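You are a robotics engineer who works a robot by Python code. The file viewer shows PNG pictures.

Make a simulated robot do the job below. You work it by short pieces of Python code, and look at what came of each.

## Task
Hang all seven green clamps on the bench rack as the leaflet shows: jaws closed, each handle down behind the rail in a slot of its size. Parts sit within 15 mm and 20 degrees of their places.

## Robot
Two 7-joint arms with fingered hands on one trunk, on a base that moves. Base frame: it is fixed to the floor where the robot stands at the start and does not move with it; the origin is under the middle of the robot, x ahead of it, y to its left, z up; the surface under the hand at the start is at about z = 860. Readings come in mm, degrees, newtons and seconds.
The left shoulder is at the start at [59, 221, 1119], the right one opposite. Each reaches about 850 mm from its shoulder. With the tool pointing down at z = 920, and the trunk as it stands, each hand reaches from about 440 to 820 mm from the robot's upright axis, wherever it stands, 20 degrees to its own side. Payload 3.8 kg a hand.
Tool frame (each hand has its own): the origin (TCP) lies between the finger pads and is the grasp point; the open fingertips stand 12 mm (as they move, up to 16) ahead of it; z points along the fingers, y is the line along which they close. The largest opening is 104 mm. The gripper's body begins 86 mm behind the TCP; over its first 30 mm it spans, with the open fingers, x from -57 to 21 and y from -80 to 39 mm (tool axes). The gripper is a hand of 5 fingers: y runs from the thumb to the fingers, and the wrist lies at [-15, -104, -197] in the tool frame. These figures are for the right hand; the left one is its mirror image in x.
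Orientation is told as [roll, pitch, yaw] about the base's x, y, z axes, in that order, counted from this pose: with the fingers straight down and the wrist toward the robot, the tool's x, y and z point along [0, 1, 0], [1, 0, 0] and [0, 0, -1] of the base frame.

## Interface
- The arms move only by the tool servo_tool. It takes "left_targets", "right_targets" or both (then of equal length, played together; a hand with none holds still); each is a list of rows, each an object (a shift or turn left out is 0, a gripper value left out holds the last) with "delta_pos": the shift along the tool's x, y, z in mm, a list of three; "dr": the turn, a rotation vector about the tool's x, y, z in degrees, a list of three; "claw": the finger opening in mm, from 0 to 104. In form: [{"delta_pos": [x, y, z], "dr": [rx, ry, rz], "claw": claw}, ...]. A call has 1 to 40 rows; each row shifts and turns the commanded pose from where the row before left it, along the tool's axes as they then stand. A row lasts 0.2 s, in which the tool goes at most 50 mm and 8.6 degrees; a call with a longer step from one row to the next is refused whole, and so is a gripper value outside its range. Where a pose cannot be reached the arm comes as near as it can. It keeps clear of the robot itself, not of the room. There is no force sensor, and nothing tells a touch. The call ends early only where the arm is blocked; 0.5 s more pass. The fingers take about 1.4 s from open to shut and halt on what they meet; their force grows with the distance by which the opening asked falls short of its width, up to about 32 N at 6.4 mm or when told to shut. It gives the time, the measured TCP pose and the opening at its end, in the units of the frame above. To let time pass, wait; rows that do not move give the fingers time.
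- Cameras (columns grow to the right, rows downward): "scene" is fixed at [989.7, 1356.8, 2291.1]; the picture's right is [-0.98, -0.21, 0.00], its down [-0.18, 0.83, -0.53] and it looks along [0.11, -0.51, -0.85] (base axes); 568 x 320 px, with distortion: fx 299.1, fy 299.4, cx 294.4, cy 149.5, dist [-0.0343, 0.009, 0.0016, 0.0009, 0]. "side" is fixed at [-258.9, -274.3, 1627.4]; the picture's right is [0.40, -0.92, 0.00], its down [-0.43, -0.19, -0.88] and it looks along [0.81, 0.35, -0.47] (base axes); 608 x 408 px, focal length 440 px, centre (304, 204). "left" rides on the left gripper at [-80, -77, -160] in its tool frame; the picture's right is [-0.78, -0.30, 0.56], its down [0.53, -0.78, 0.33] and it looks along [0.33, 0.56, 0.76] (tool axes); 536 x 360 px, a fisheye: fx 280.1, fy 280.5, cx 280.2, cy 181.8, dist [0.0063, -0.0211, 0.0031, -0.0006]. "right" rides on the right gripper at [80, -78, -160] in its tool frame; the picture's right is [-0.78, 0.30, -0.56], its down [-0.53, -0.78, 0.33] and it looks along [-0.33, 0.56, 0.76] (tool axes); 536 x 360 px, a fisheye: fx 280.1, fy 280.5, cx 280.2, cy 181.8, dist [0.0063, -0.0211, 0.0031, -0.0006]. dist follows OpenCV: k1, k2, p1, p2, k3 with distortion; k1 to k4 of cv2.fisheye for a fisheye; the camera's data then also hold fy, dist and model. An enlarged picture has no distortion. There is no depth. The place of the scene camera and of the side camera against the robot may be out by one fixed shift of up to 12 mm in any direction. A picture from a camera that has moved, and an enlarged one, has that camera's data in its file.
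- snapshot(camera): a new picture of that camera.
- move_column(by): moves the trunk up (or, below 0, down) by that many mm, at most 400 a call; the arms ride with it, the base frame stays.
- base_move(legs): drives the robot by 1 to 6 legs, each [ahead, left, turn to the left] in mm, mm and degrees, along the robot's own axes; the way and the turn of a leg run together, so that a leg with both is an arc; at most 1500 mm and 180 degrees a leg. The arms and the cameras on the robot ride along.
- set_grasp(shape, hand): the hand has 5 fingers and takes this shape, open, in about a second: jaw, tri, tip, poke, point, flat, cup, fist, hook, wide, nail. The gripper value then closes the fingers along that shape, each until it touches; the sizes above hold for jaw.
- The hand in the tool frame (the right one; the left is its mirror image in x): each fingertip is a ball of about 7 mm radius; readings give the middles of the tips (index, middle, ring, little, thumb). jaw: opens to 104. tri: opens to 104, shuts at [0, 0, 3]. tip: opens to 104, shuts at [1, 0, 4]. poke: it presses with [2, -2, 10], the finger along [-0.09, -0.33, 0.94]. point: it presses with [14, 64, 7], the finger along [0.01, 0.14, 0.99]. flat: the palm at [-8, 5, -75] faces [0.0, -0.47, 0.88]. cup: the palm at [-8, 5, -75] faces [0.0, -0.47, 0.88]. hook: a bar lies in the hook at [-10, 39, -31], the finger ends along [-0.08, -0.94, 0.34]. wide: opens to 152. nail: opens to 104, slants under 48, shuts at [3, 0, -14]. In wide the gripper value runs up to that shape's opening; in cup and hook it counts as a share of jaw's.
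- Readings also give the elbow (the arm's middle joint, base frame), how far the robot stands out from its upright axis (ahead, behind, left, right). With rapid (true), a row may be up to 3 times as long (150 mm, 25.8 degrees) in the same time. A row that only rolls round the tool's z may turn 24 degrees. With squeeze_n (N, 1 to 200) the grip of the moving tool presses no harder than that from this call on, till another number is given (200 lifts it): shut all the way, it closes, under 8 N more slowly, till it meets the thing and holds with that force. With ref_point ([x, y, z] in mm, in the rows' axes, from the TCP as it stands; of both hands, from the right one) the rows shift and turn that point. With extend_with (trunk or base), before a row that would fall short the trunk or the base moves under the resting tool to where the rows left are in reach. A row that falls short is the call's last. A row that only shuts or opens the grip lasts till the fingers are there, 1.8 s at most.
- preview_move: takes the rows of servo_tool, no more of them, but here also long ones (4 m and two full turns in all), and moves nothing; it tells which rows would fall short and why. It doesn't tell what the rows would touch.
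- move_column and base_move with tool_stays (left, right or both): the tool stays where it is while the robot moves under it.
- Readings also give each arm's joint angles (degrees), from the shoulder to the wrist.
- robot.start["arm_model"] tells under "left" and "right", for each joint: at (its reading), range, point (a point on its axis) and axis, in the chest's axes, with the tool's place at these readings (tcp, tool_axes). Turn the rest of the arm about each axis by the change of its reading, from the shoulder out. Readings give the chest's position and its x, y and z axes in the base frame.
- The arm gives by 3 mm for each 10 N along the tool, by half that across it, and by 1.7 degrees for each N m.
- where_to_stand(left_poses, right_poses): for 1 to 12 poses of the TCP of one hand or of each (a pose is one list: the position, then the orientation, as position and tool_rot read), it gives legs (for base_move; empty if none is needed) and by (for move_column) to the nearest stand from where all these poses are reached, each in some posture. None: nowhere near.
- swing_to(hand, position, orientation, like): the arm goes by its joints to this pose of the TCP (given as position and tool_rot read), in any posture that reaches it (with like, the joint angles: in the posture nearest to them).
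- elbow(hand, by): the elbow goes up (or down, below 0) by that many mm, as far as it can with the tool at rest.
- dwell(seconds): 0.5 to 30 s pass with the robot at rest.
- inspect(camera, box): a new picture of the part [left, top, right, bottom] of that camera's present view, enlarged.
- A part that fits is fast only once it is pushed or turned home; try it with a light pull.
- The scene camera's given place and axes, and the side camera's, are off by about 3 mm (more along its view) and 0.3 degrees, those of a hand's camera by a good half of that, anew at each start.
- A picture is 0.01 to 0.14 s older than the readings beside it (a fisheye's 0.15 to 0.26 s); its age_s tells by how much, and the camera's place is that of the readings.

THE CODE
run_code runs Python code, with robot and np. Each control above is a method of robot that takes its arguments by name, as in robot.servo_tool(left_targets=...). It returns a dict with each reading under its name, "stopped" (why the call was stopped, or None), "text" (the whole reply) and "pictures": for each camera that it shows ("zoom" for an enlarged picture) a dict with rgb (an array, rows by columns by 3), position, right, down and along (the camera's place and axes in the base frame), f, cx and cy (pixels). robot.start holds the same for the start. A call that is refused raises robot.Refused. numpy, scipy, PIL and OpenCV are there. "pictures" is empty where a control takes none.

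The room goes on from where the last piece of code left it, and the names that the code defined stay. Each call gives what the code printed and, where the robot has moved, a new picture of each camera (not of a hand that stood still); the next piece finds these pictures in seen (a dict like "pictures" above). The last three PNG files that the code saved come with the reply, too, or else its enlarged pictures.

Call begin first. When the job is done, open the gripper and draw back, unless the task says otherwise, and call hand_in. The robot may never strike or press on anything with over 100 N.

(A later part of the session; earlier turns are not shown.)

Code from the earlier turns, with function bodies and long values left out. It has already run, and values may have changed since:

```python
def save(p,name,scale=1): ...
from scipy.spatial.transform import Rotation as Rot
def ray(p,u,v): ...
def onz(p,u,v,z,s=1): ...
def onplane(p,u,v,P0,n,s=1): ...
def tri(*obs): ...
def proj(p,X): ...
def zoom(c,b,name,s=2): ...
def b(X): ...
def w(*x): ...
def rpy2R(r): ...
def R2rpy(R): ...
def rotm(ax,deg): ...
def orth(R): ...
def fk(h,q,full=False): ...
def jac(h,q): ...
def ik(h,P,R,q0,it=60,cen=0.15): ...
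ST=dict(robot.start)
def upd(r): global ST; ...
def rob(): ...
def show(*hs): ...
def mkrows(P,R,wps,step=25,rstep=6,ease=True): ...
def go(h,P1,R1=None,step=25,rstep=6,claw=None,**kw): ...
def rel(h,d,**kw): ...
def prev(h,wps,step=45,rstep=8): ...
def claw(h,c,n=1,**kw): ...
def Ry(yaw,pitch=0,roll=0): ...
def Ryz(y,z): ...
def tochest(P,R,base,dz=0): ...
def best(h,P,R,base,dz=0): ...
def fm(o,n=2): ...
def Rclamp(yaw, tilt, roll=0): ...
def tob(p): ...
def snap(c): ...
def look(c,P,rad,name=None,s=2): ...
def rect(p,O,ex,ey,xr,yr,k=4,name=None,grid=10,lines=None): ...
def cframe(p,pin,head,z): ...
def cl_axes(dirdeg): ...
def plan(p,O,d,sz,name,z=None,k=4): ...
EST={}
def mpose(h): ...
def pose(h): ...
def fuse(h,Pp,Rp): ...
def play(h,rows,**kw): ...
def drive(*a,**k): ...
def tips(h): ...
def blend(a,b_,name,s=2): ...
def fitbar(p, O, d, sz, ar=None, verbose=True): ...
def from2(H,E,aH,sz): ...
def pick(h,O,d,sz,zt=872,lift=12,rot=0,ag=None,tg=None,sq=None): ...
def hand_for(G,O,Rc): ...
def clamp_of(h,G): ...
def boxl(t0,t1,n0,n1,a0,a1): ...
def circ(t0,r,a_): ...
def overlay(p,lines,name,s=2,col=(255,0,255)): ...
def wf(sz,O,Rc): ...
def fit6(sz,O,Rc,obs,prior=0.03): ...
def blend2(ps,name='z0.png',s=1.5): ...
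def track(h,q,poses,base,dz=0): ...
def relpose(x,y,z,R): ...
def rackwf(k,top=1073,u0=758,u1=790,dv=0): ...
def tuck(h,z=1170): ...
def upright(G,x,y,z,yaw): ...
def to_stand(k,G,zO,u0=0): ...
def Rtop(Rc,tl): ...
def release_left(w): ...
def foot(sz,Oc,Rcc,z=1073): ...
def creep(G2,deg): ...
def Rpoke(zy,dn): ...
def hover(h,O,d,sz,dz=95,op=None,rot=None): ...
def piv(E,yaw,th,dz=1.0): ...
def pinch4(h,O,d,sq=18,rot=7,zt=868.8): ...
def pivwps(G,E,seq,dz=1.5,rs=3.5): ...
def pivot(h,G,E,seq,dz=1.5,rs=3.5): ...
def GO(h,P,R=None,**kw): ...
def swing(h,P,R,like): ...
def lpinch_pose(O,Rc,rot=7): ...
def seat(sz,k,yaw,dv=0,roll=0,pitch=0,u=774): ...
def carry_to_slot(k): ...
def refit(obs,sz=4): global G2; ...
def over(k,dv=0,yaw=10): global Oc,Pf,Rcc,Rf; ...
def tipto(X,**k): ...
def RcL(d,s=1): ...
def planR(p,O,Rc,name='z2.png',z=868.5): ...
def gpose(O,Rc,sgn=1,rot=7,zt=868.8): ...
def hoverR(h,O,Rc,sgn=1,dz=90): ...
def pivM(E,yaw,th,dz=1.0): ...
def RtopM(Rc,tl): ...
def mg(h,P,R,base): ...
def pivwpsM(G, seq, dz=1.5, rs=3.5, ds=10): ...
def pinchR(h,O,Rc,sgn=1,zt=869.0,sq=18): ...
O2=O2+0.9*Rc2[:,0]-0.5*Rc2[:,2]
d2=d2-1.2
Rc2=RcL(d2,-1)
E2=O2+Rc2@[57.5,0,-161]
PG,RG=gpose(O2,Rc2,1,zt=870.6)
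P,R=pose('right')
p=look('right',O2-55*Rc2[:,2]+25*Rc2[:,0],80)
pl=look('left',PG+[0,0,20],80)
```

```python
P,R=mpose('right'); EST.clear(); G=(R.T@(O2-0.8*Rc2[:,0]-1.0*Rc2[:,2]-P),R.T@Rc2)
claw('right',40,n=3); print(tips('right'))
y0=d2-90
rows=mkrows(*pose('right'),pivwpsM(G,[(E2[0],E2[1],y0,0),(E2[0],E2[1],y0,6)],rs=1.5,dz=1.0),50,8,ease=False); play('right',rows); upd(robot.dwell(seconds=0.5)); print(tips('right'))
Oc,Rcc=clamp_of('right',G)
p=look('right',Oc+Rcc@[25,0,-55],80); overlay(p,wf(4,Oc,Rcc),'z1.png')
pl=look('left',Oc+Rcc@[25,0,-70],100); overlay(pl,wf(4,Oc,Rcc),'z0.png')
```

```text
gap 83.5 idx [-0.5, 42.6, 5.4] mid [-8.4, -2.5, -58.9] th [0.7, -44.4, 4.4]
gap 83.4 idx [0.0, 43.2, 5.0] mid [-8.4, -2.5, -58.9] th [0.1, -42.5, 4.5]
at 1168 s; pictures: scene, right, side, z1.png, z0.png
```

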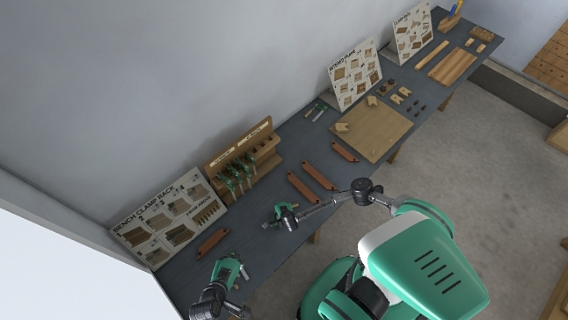

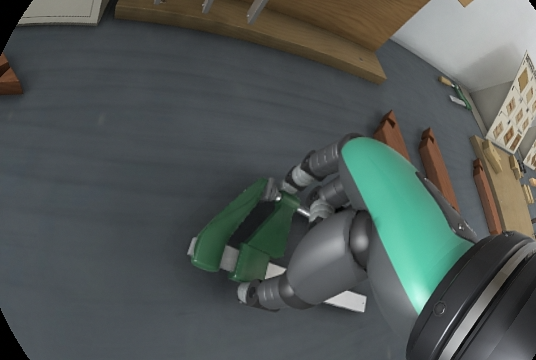

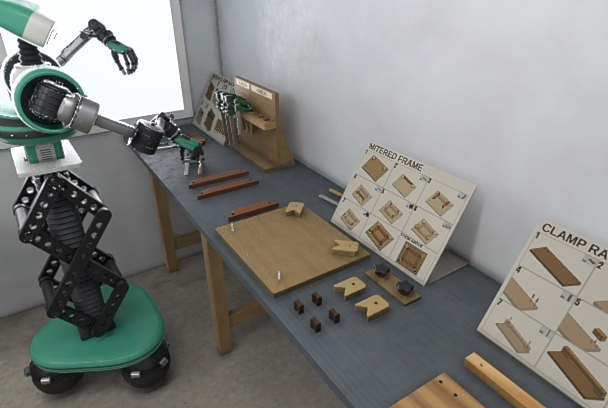

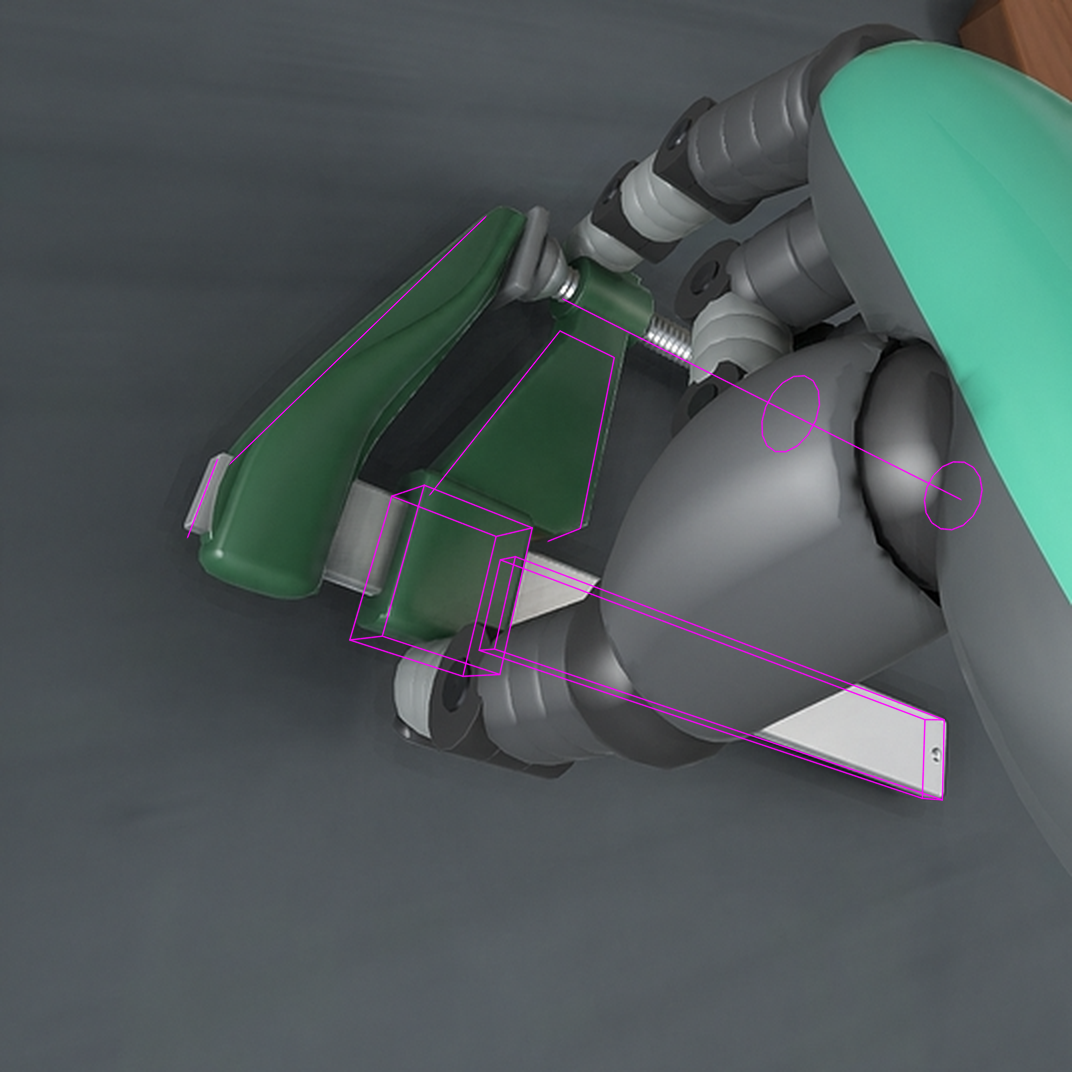

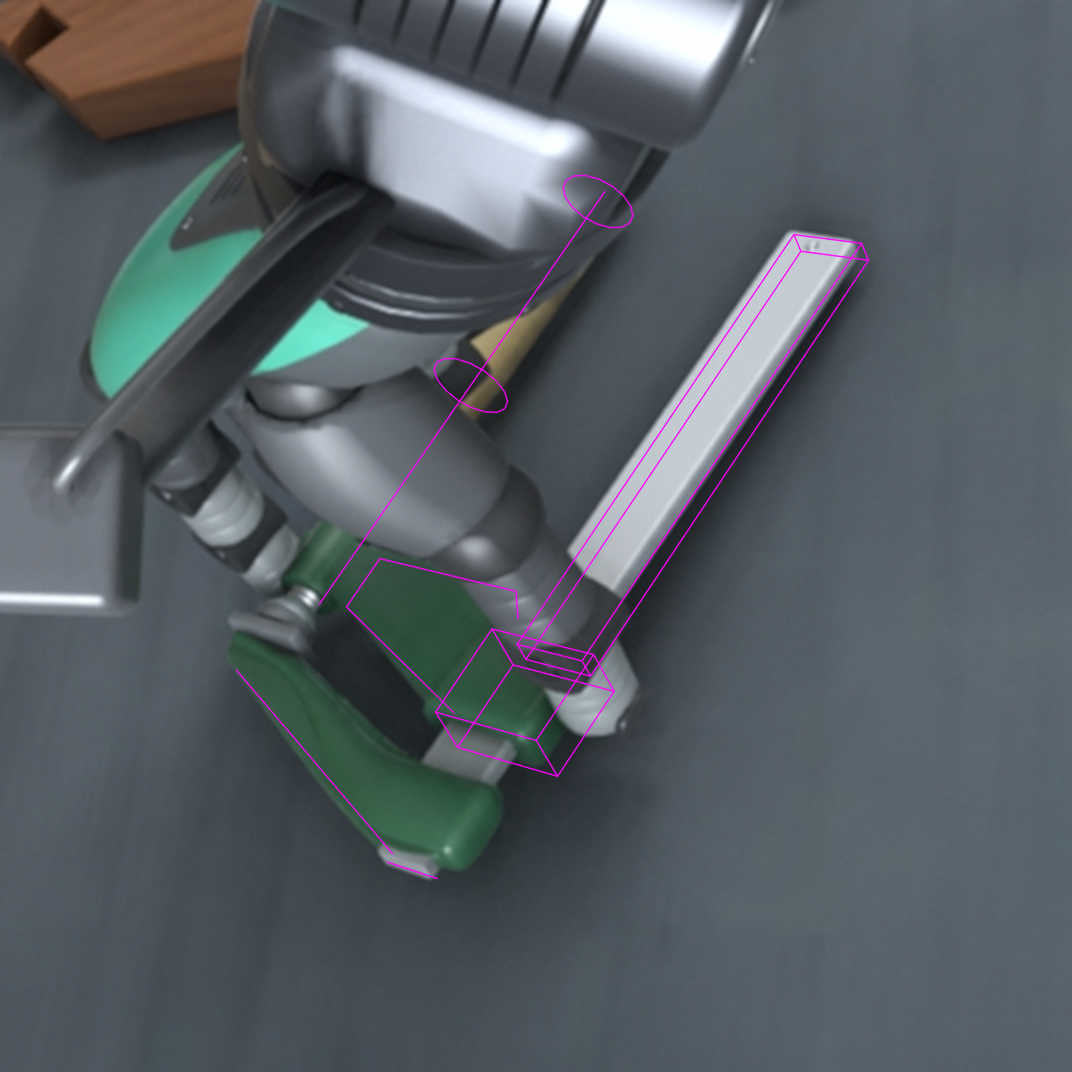

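```python
def pivotM(h,G,seq,dz=1.5,rs=3.0):
    rows=mkrows(*pose(h),pivwpsM(G,seq,dz,rs,ds=7),50,8,ease=False); tx=robot.preview_move(**{h+'_targets':rows[:40]})['text']
    if 'every row is in reach' not in tx: print(tx[:400]); raise RuntimeError('reach')
    return play(h,rows)
pivotM('right',G,[(E2[0],E2[1],y0,6),(525,1272,3,12),(545,1275,14,20)]); upd(robot.dwell(seconds=2)); print(tips('right')); show()
Oc,Rcc=clamp_of('right',G)
pr=look('right',Oc+Rcc@[25,0,-55],80); overlay(pr,wf(4,Oc,Rcc),'z1.png')
pl=look('left',Oc+Rcc@[25,0,-70],100); overlay(pl,wf(4,Oc,Rcc),'z0.png')
```

```text
gap 83.2 idx [-1.1, 41.9, 4.8] mid [-8.4, -2.5, -58.9] th [0.1, -42.5, 4.5]
t 1173.0 robot [  -9.5 1334.3    1.5] chest [ -29.5 1333.1 1281.4] travel [-351.0, 105.0] out [556.0, 373.0, 570.0, 421.0]
left [ 358.9 1677.3 1229.1] rpy [  0.1  -9.9 -58. ] gap 13.4 q [ 12.  73.  24. 110. 114. -90. -33.] elbow [  38. 1838. 1209.]
right [ 492.2 1364.1  912.6] rpy [19.9  2.1  7.2] gap 83.2 q [ 59.  32. -81.  96.  37. -53.  75.] elbow [ 242.  990. 1146.]
at 1173 s; pictures: scene, right, side, z1.png, z0.png
```

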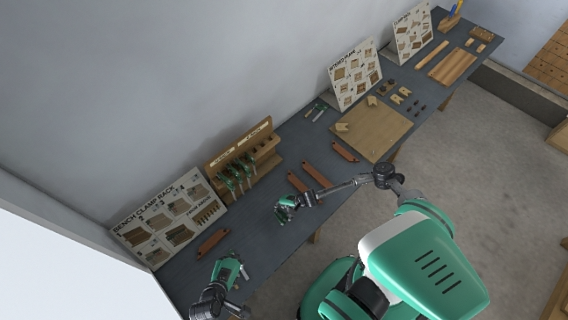

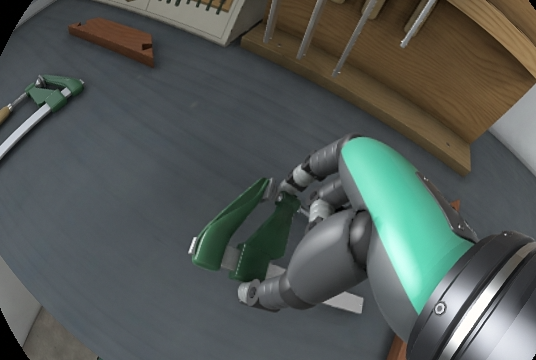

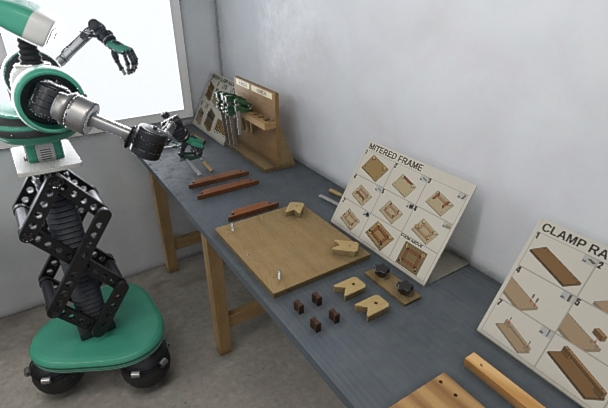

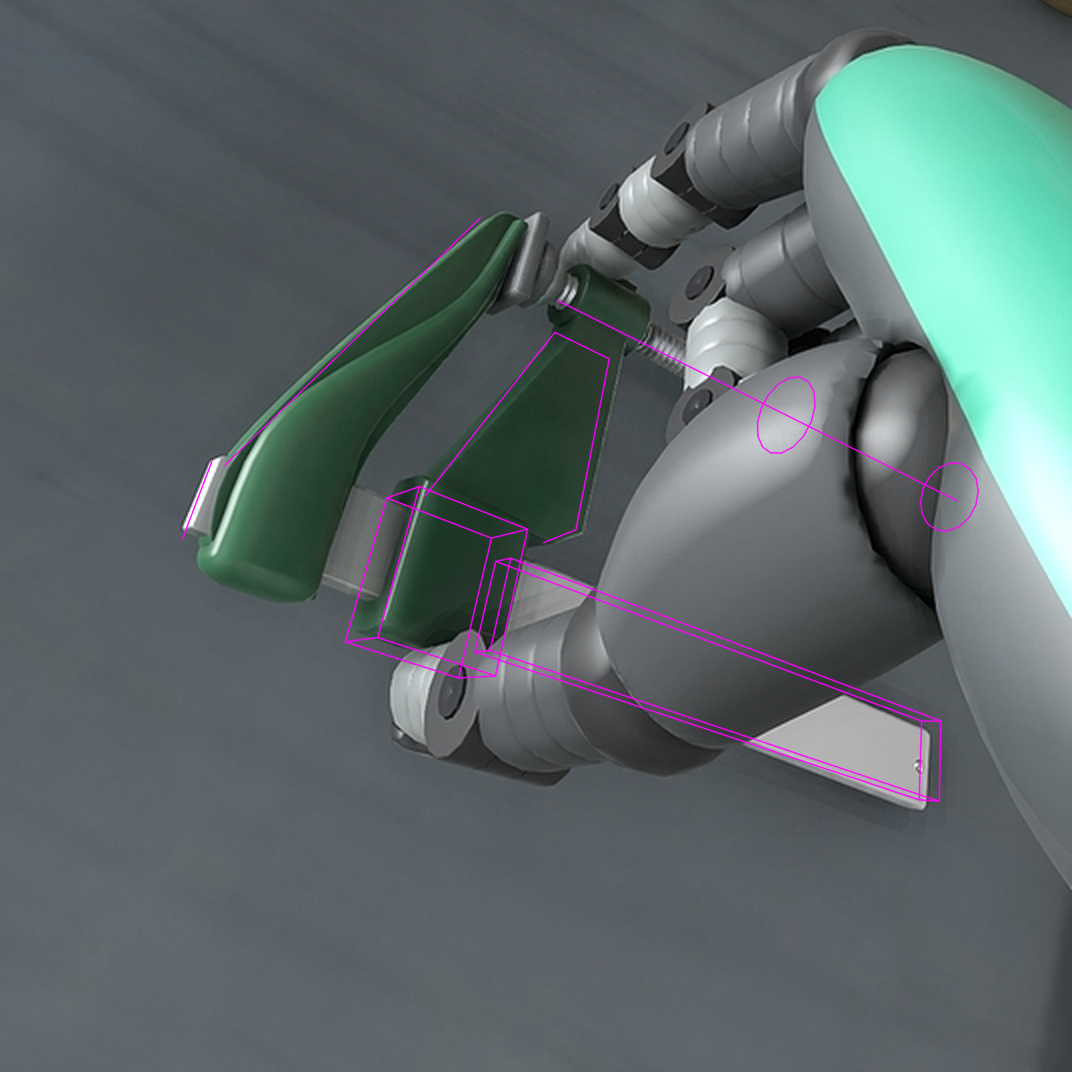

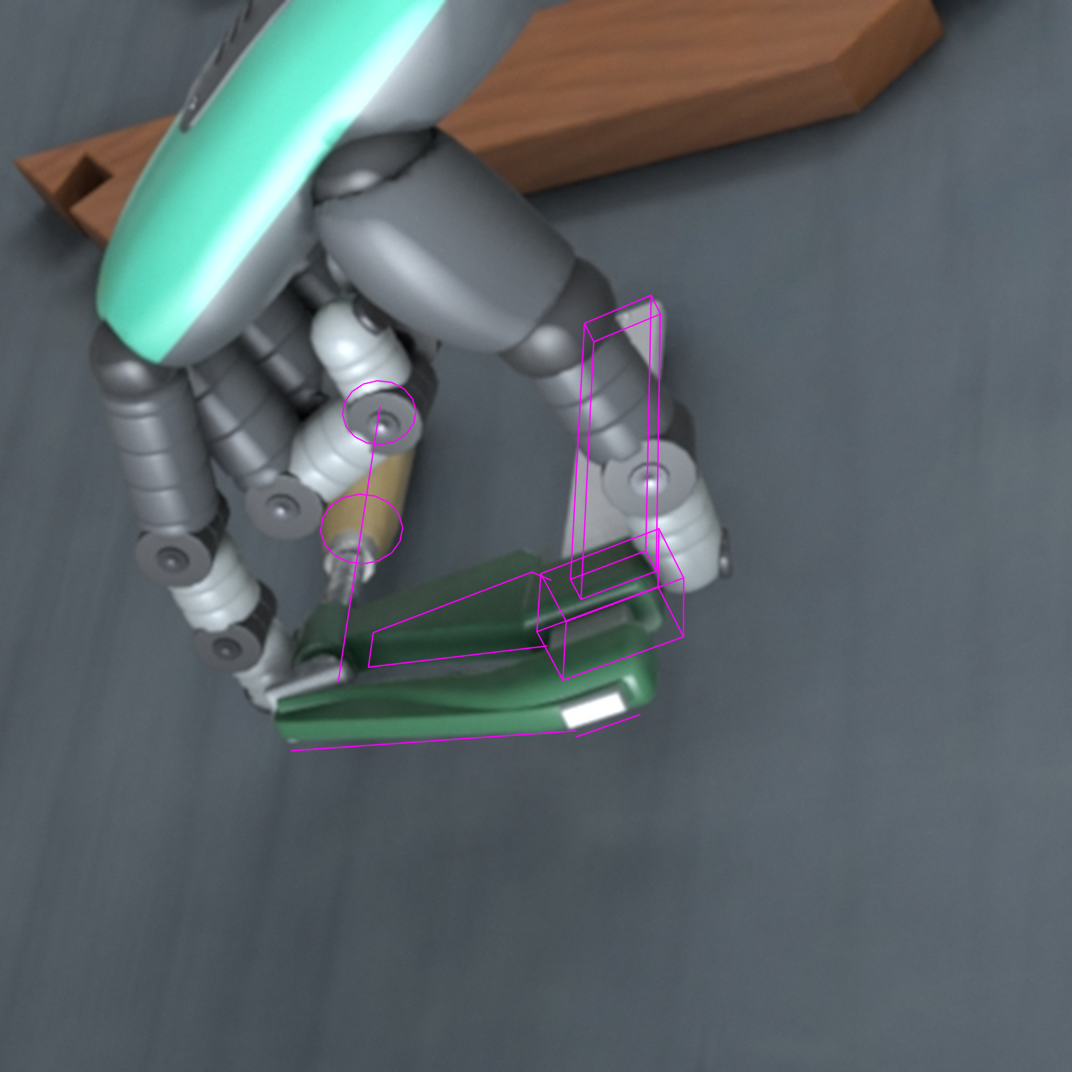

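```python
pivotM('right',G,[(545,1275,14,20),(555,1275,18,55)],dz=0.5); upd(robot.dwell(seconds=0.5)); print(tips('right')); 
Oc,Rcc=clamp_of('right',G); print(Oc)
claw('left',28,n=2,squeeze_n=200)
R2=RtopM(Rcc,10); P2=Oc+Rcc@[26.5,0,-48.5]; z=R2[:,2]; print(P2,R2rpy(R2),'wrist',P2+R2@[15,-104,-197],'cam',P2+R2@[-80,-77,-160])
rows=mkrows(*pose('left'),[(P2-80*z+[-40,40,80],R2),(P2-80*z,R2),(P2,R2)],25,6); print(robot.preview_move(left_targets=rows)['text'][:300])
GO('left',P2-80*z+[-40,40,80],R2,step=25); GO('left',P2-80*z,R2,step=15); upd(robot.dwell(seconds=0.5)); show(); print(tips('left'))
Oc,Rcc=clamp_of('right',G)
pr=look('right',Oc+Rcc@[25,0,-70],95); overlay(pr,wf(4,Oc,Rcc),'z1.png')
pl=look('left',Oc+Rcc@[25,0,-70],100); overlay(pl,wf(4,Oc,Rcc),'z0.png')
```

```text
gap 82.4 idx [0.0, 41.8, 4.8] mid [-8.4, -2.5, -58.9] th [0.1, -42.5, 4.5]
[ 474.  1339.1  996.5]
[ 507.7 1320.8  956.8] [ 10. -35. -72.] wrist [ 428.1 1503.2 1058.1] cam [ 361.5 1426.3 1030.3]
every row is in reach
left fingertips at the last pose, as now bent (base frame): [[1137.0, 811.0, 965.0], [1153.0, 808.0, 968.0], [1169.0, 808.0, 973.0], [1184.0, 810.0, 987.0], [1151.0, 844.0, 943.0]]
t 1184.1 robot [  -9.5 1334.3    1.5] chest [ -29.5 1333.  1281.2] travel [-351.0, 105.0] out [580.0, 373.0, 439.0, 482.0]
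left [ 481.  1359.4 1021.4] rpy [  9.9 -35.  -71.9] gap 25.9 q [ 24.  32. -29. 105.  83. -46. -52.] elbow [ 119. 1699. 1053.]
right [ 510.8 1314.6  959.5] rpy [54.8  5.6 13.7] gap 82.4 q [ 52.  44. -70.  87. 104. -29.  24.] elbow [ 202.  932. 1145.]
gap 25.9 idx [-5.9, 20.7, 4.4] mid [10.9, 21.0, 4.1] th [-0.5, -21.8, 2.7]
at 1184 s; pictures: scene, right, left, side, z1.png, z0.png
```

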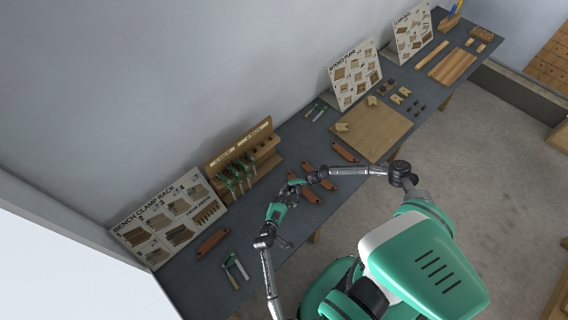

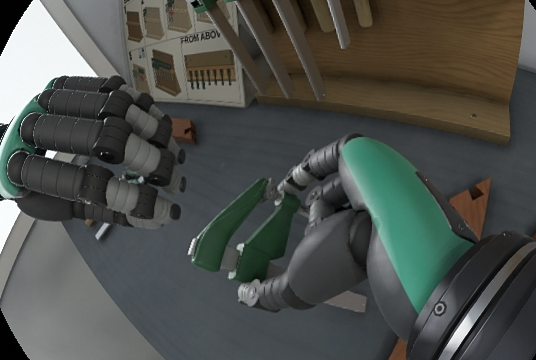

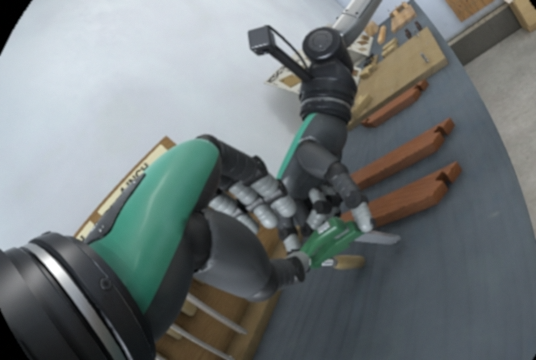

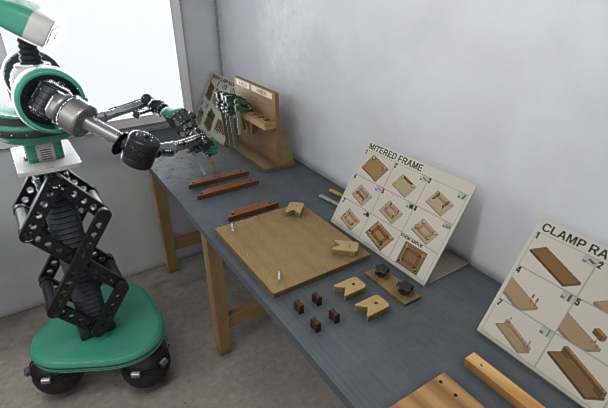

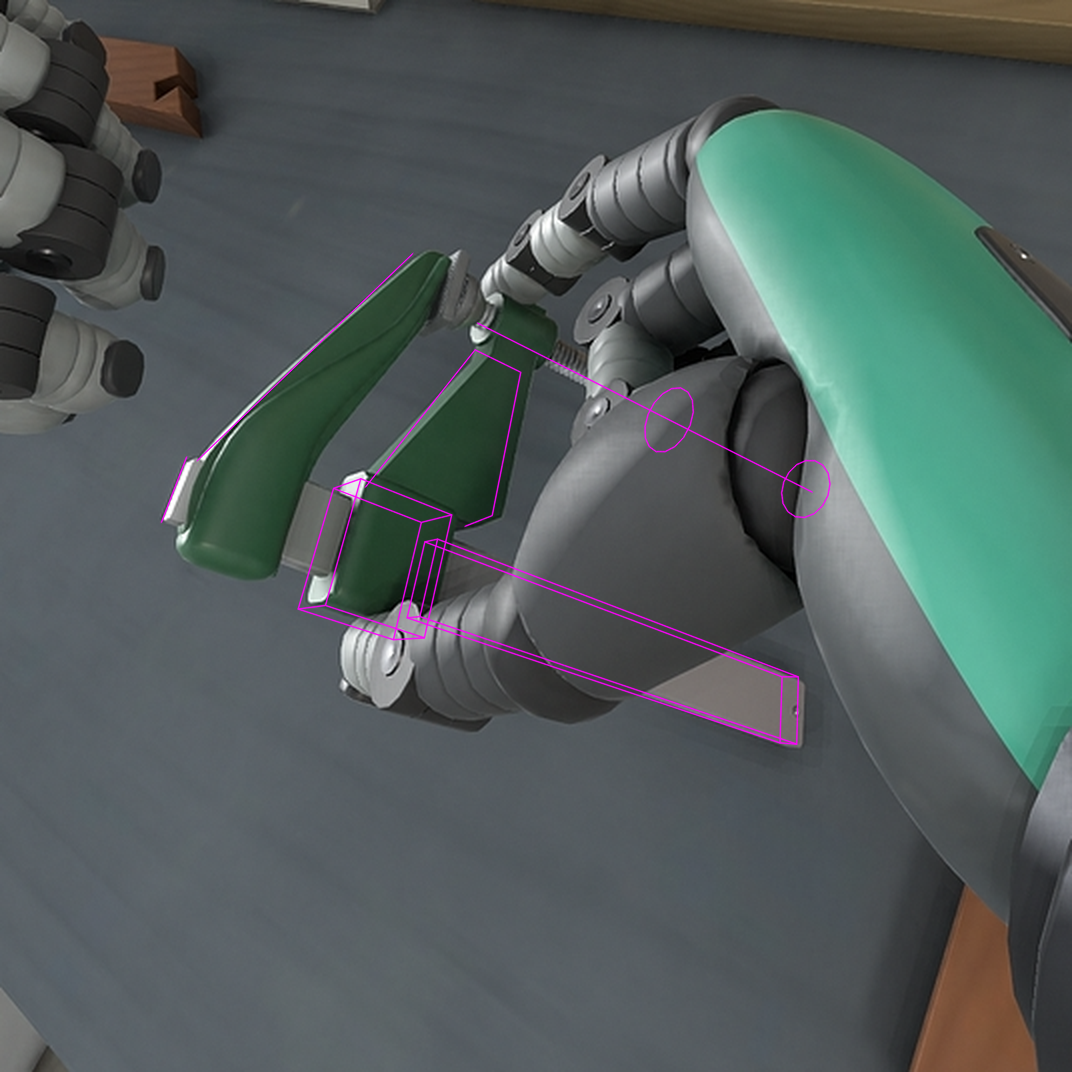

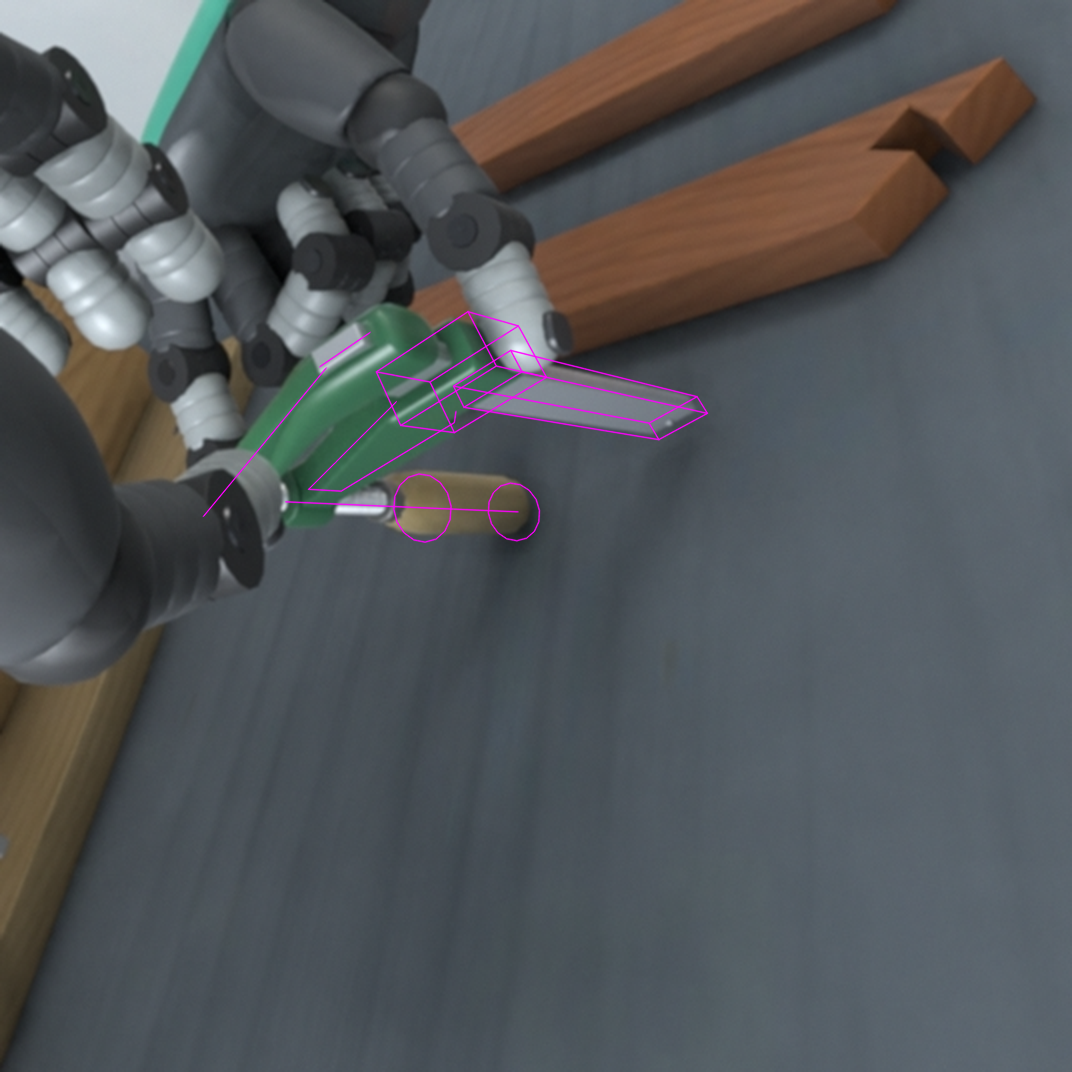

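```python
O1,R1=fit6(4,Oc,Rcc,[(pr,'top',180,492),(pr,'pin-',796,711),(pr,'pad',450,291),(pl,'top',340,347),(pl,'pin+',669,423),(pl,'hc',510,503),(pl,'fer',385,498)],prior=0.02)
print(np.degrees(Rot.from_matrix(Rcc.T@R1).as_rotvec()),Rcc.T@(O1-Oc))
Oc,Rcc=O1,R1; P,R=pose('right'); G=(R.T@(Oc-P),R.T@Rcc)
R2=RtopM(Rcc,10); P2=Oc+Rcc@[26.5,0,-48.5]; z=R2[:,2]
print('right idx/th in clamp',[Rcc.T@(P+R@ST['right_fingertips'][i]-Oc) for i in (0,1,4)])
GO('left',P2-65*z,R2,step=8); GO('left',P2-25*z,R2,step=5); upd(robot.dwell(seconds=0.5)); print(tips('left'),tips('right'))
pr=look('right',Oc+Rcc@[25,0,-45],75); overlay(pr,wf(4,Oc,Rcc),'z1.png')
pl=look('left',Oc+Rcc@[25,0,-50],75); overlay(pl,wf(4,Oc,Rcc),'z0.png')
```

```text
O [ 475.4 1338.1  997.1] rpy [-35.   -0.5  16.7] res [1.6 1.2 1.5 0.2 1.4 1.2 0.7]
[-0.   0.3 -1.3] [ 1.  -1.5 -0.3]
right idx/th in clamp [array([ 68.3,   0.5, -54.7]), array([ 24.4, -64. , -57.9]), array([-15.5,  -1.7, -45. ])]
gap 25.9 idx [-5.9, 20.7, 4.4] mid [10.9, 21.0, 4.1] th [-0.5, -21.8, 2.7] gap 82.4 idx [0.0, 41.8, 4.8] mid [-8.4, -2.5, -58.9] th [0.3, -44.5, 4.2]
at 1188 s; pictures: scene, left, side, z1.png, z0.png
```

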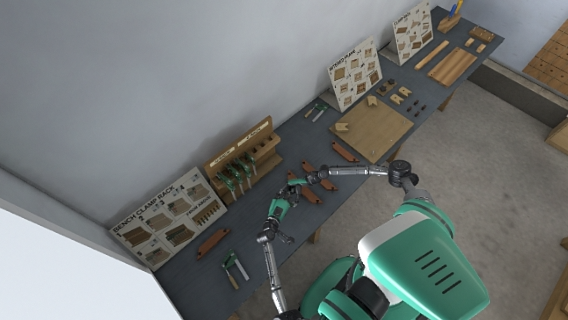

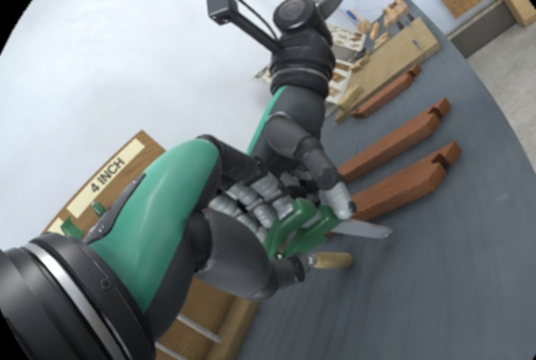

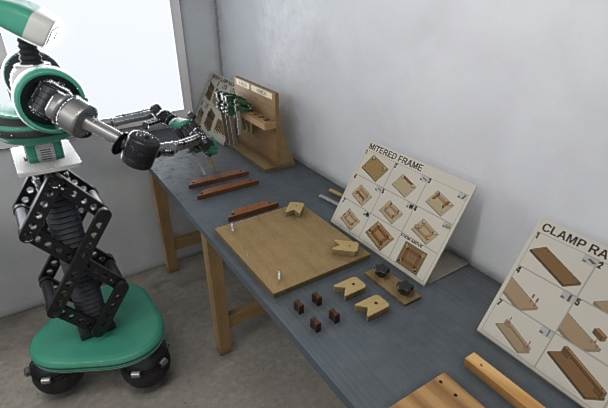

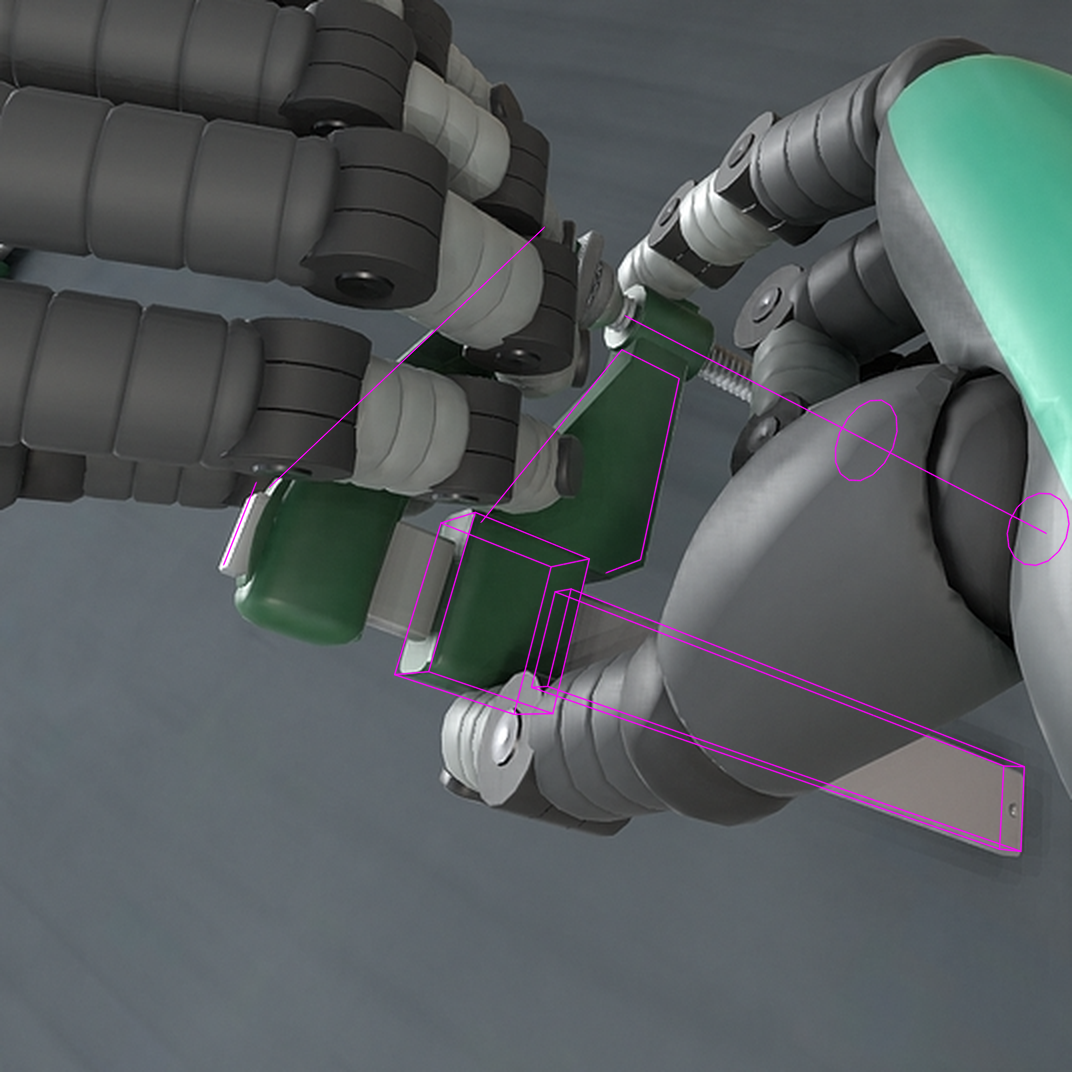

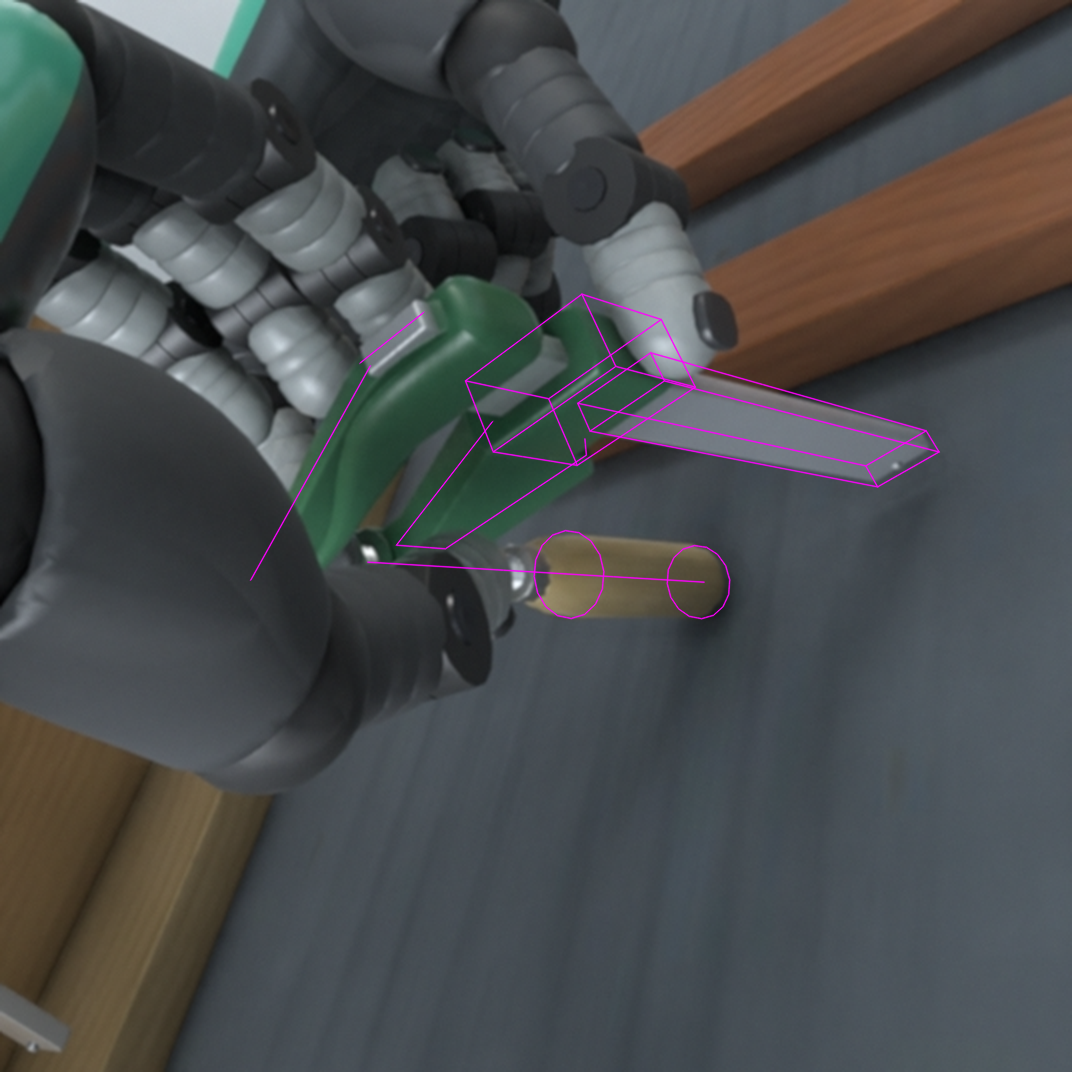

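```python
GO('left',P2,R2,step=4); upd(robot.dwell(seconds=0.5)); print(tips('left'),Rcc.T@(mpose('left')[0]-Oc))
claw('left',14,n=3); print(tips('left'))
pr=look('right',Oc+Rcc@[25,0,-45],60); overlay(pr,wf(4,Oc,Rcc),'z2.png')
claw('left',0,n=4,squeeze_n=18); upd(robot.dwell(seconds=0.5)); print(tips('left'),tips('right'))
P,R=pose('left'); print([Rcc.T@(P+R@ST['left_fingertips'][i]-Oc) for i in (0,1,2,4)])
pr=look('right',Oc+Rcc@[25,0,-45],60); overlay(pr,wf(4,Oc,Rcc),'z1.png')
pl=look('left',Oc+Rcc@[25,0,-60],75); overlay(pl,wf(4,Oc,Rcc),'z0.png')
```

```text
gap 25.9 idx [-5.9, 20.7, 4.4] mid [10.9, 21.0, 4.1] th [-0.5, -21.8, 2.7] [ 26.9  -0.1 -48.7]
gap 13.7 idx [-5.7, 10.5, 3.0] mid [11.2, 11.6, 2.8] th [-1.1, -10.3, 0.7]
gap 9.3 idx [-4.6, 10.0, 3.9] mid [12.0, 9.9, 2.8] th [-0.8, -8.8, 0.9] gap 82.3 idx [-0.6, 43.1, 5.1] mid [-8.4, -2.5, -58.9] th [-0.2, -43.1, 3.7]
[array([ 22.9, -10.2, -53.5]), array([ 39.1, -10.1, -49.6]), array([ 54.2, -10.3, -44. ]), array([ 26.2,   8.6, -49.9])]
at 1194 s; pictures: scene, left, side, z2.png, z1.png, z0.png
```

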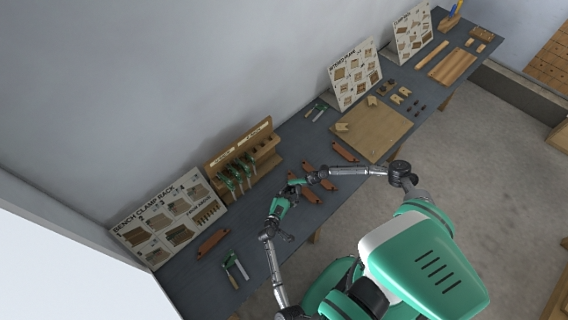

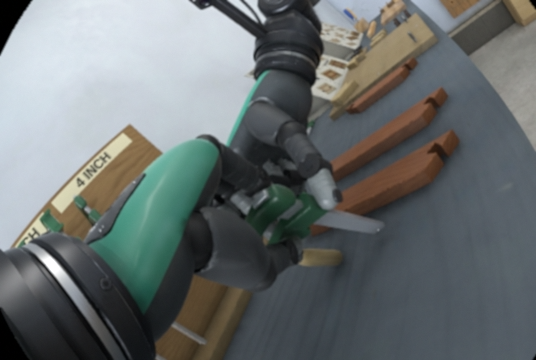

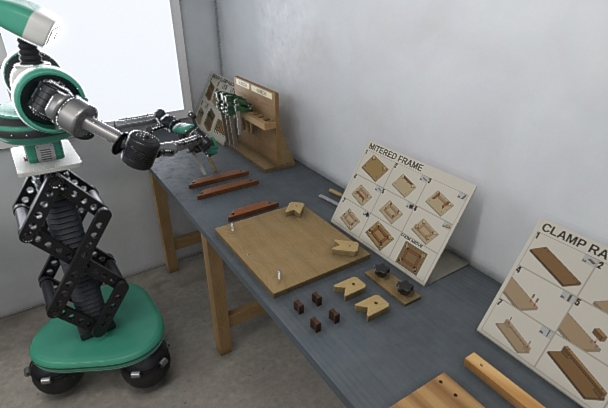

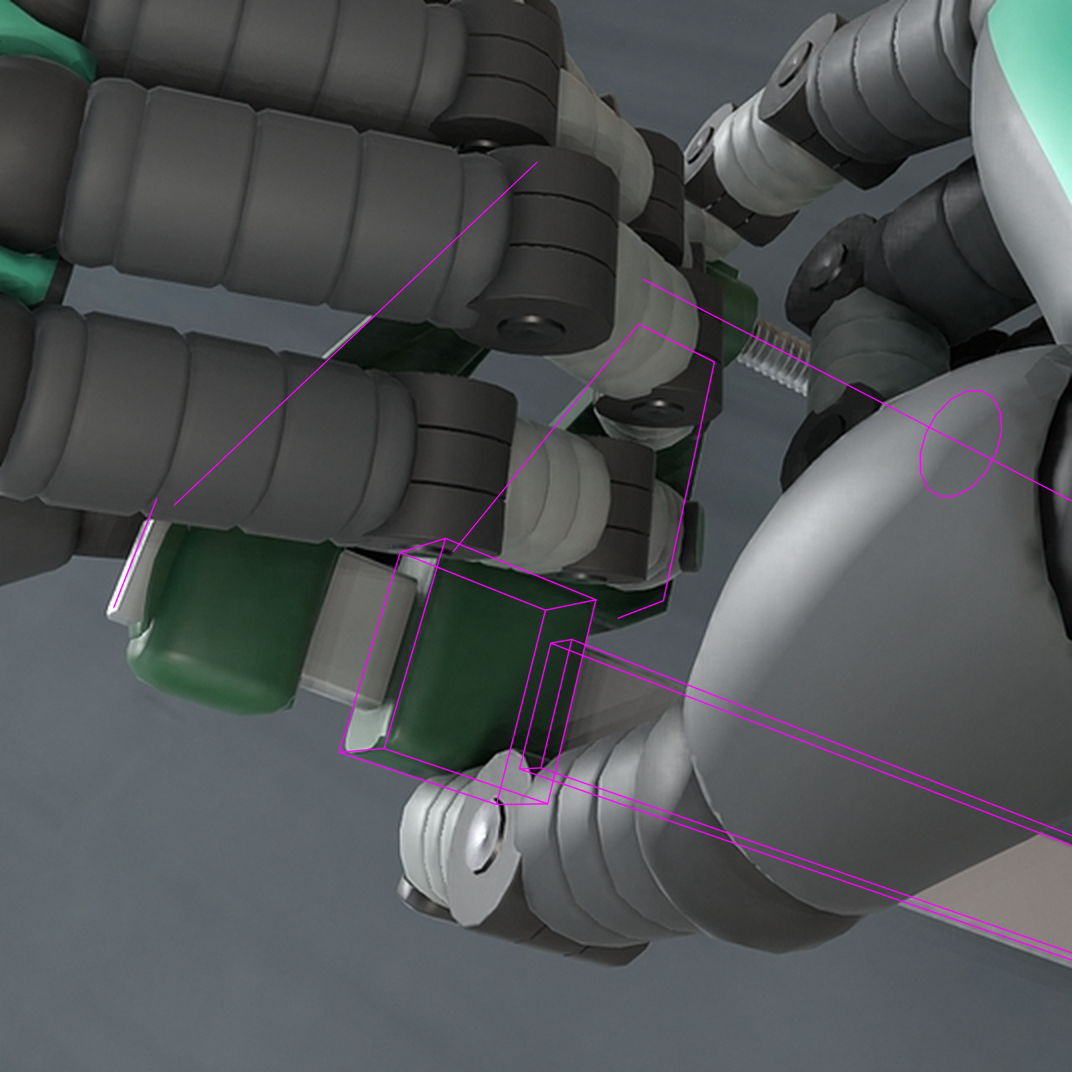

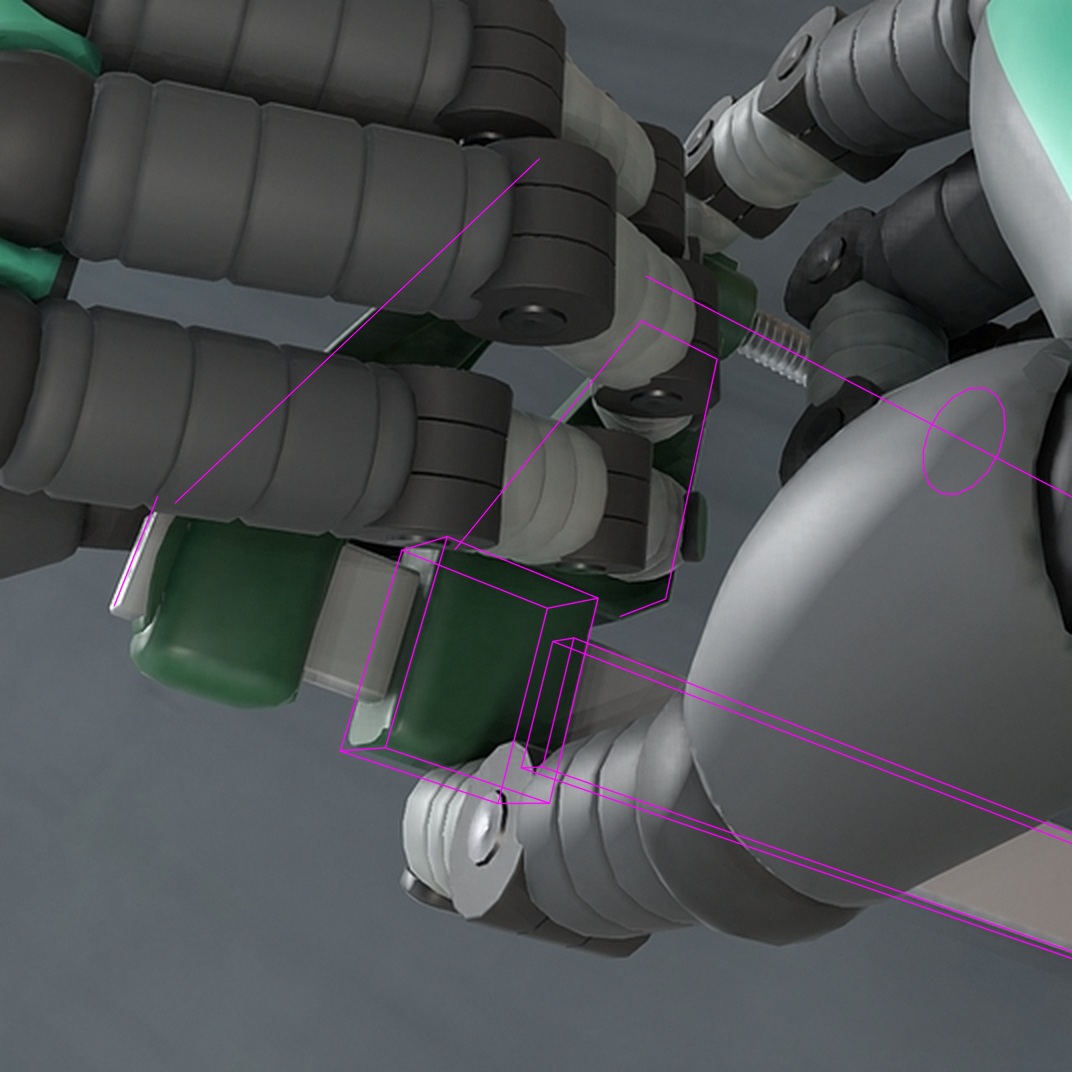

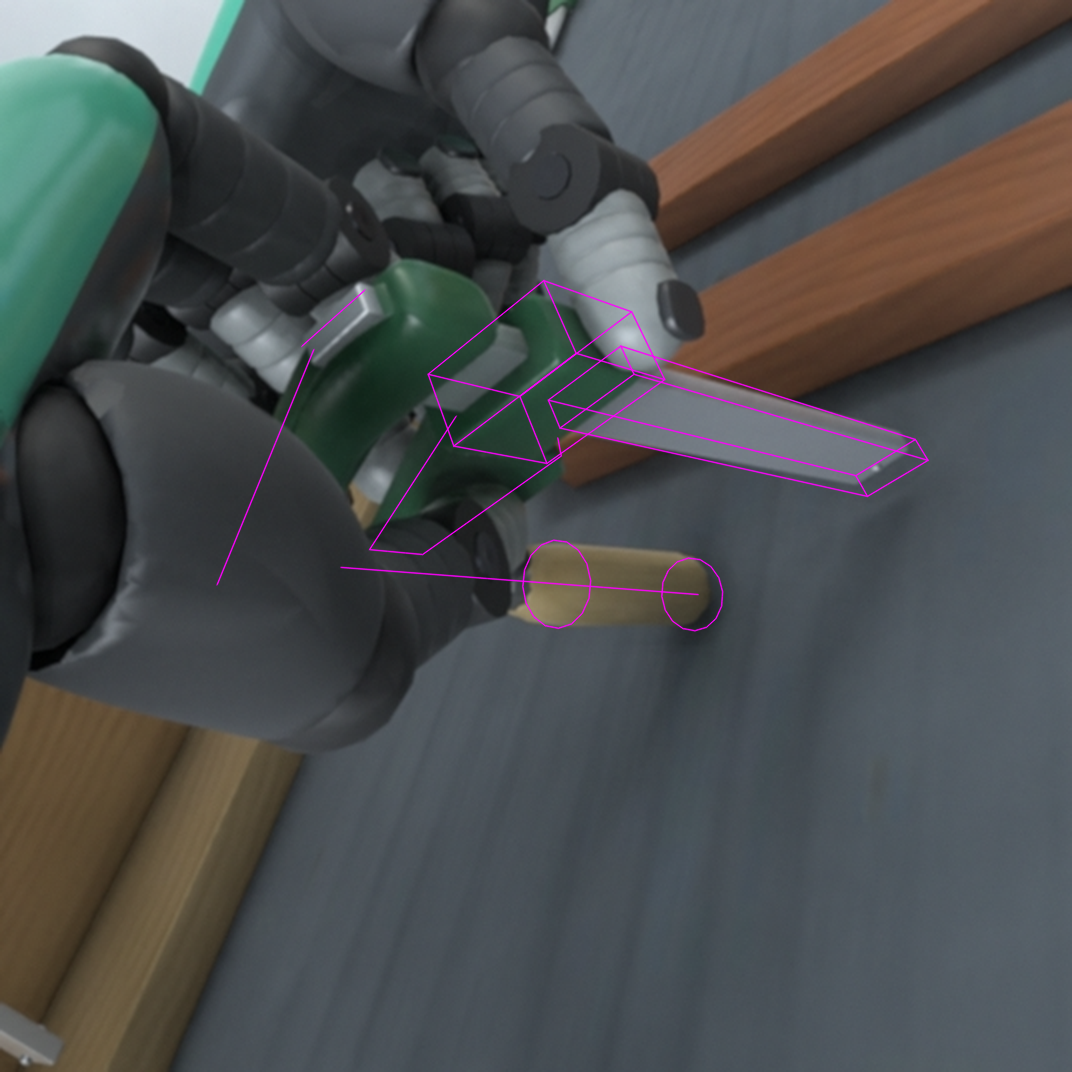

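```python
claw('right',92,n=2,squeeze_n=200); print(tips('right')); claw('right',98,n=3); print(tips('right'),tips('left'))
n_=-Rcc[:,1]
rel('right',25*n_,step=4); print(tips('left')); rel('right',70*n_,step=10); upd(robot.dwell(seconds=0.5)); print(tips('left'),tips('right'))
P,R=pose('left'); G2=(R.T@(Oc-P),R.T@Rcc)
GO('left',P+[0,0,12],R,step=3); upd(robot.dwell(seconds=0.5)); print(tips('left'))
Oc,Rcc=clamp_of('left',G2)
pr=look('right',Oc+Rcc@[25,0,-80],100); overlay(pr,wf(4,Oc,Rcc),'z1.png')
pl=look('left',Oc+Rcc@[25,0,-70],80); overlay(pl,wf(4,Oc,Rcc),'z0.png')
```

```text
gap 92.0 idx [0.1, 52.3, 3.8] mid [-9.0, -2.8, -47.8] th [-1.1, -53.3, 2.2]
gap 94.5 idx [-0.4, 54.4, 4.4] mid [-9.0, -2.8, -47.8] th [0.0, -56.9, 2.4] gap 7.3 idx [-7.2, 9.3, 4.2] mid [10.8, 8.7, 3.3] th [-0.3, -9.4, 1.9]
gap 6.4 idx [-6.6, 10.5, 4.1] mid [10.8, 8.7, 3.3] th [-1.7, -8.9, 1.7]
gap 6.5 idx [-5.6, 9.7, 3.8] mid [10.4, 10.5, 3.1] th [-0.4, -8.9, 2.3] gap 94.3 idx [-0.4, 54.4, 4.4] mid [-9.0, -2.8, -47.8] th [0.0, -56.9, 2.4]
gap 6.7 idx [-5.6, 9.7, 3.8] mid [10.4, 10.5, 3.1] th [-0.4, -8.9, 2.3]
at 1203 s; pictures: scene, right, left, side, z1.png, z0.png
```

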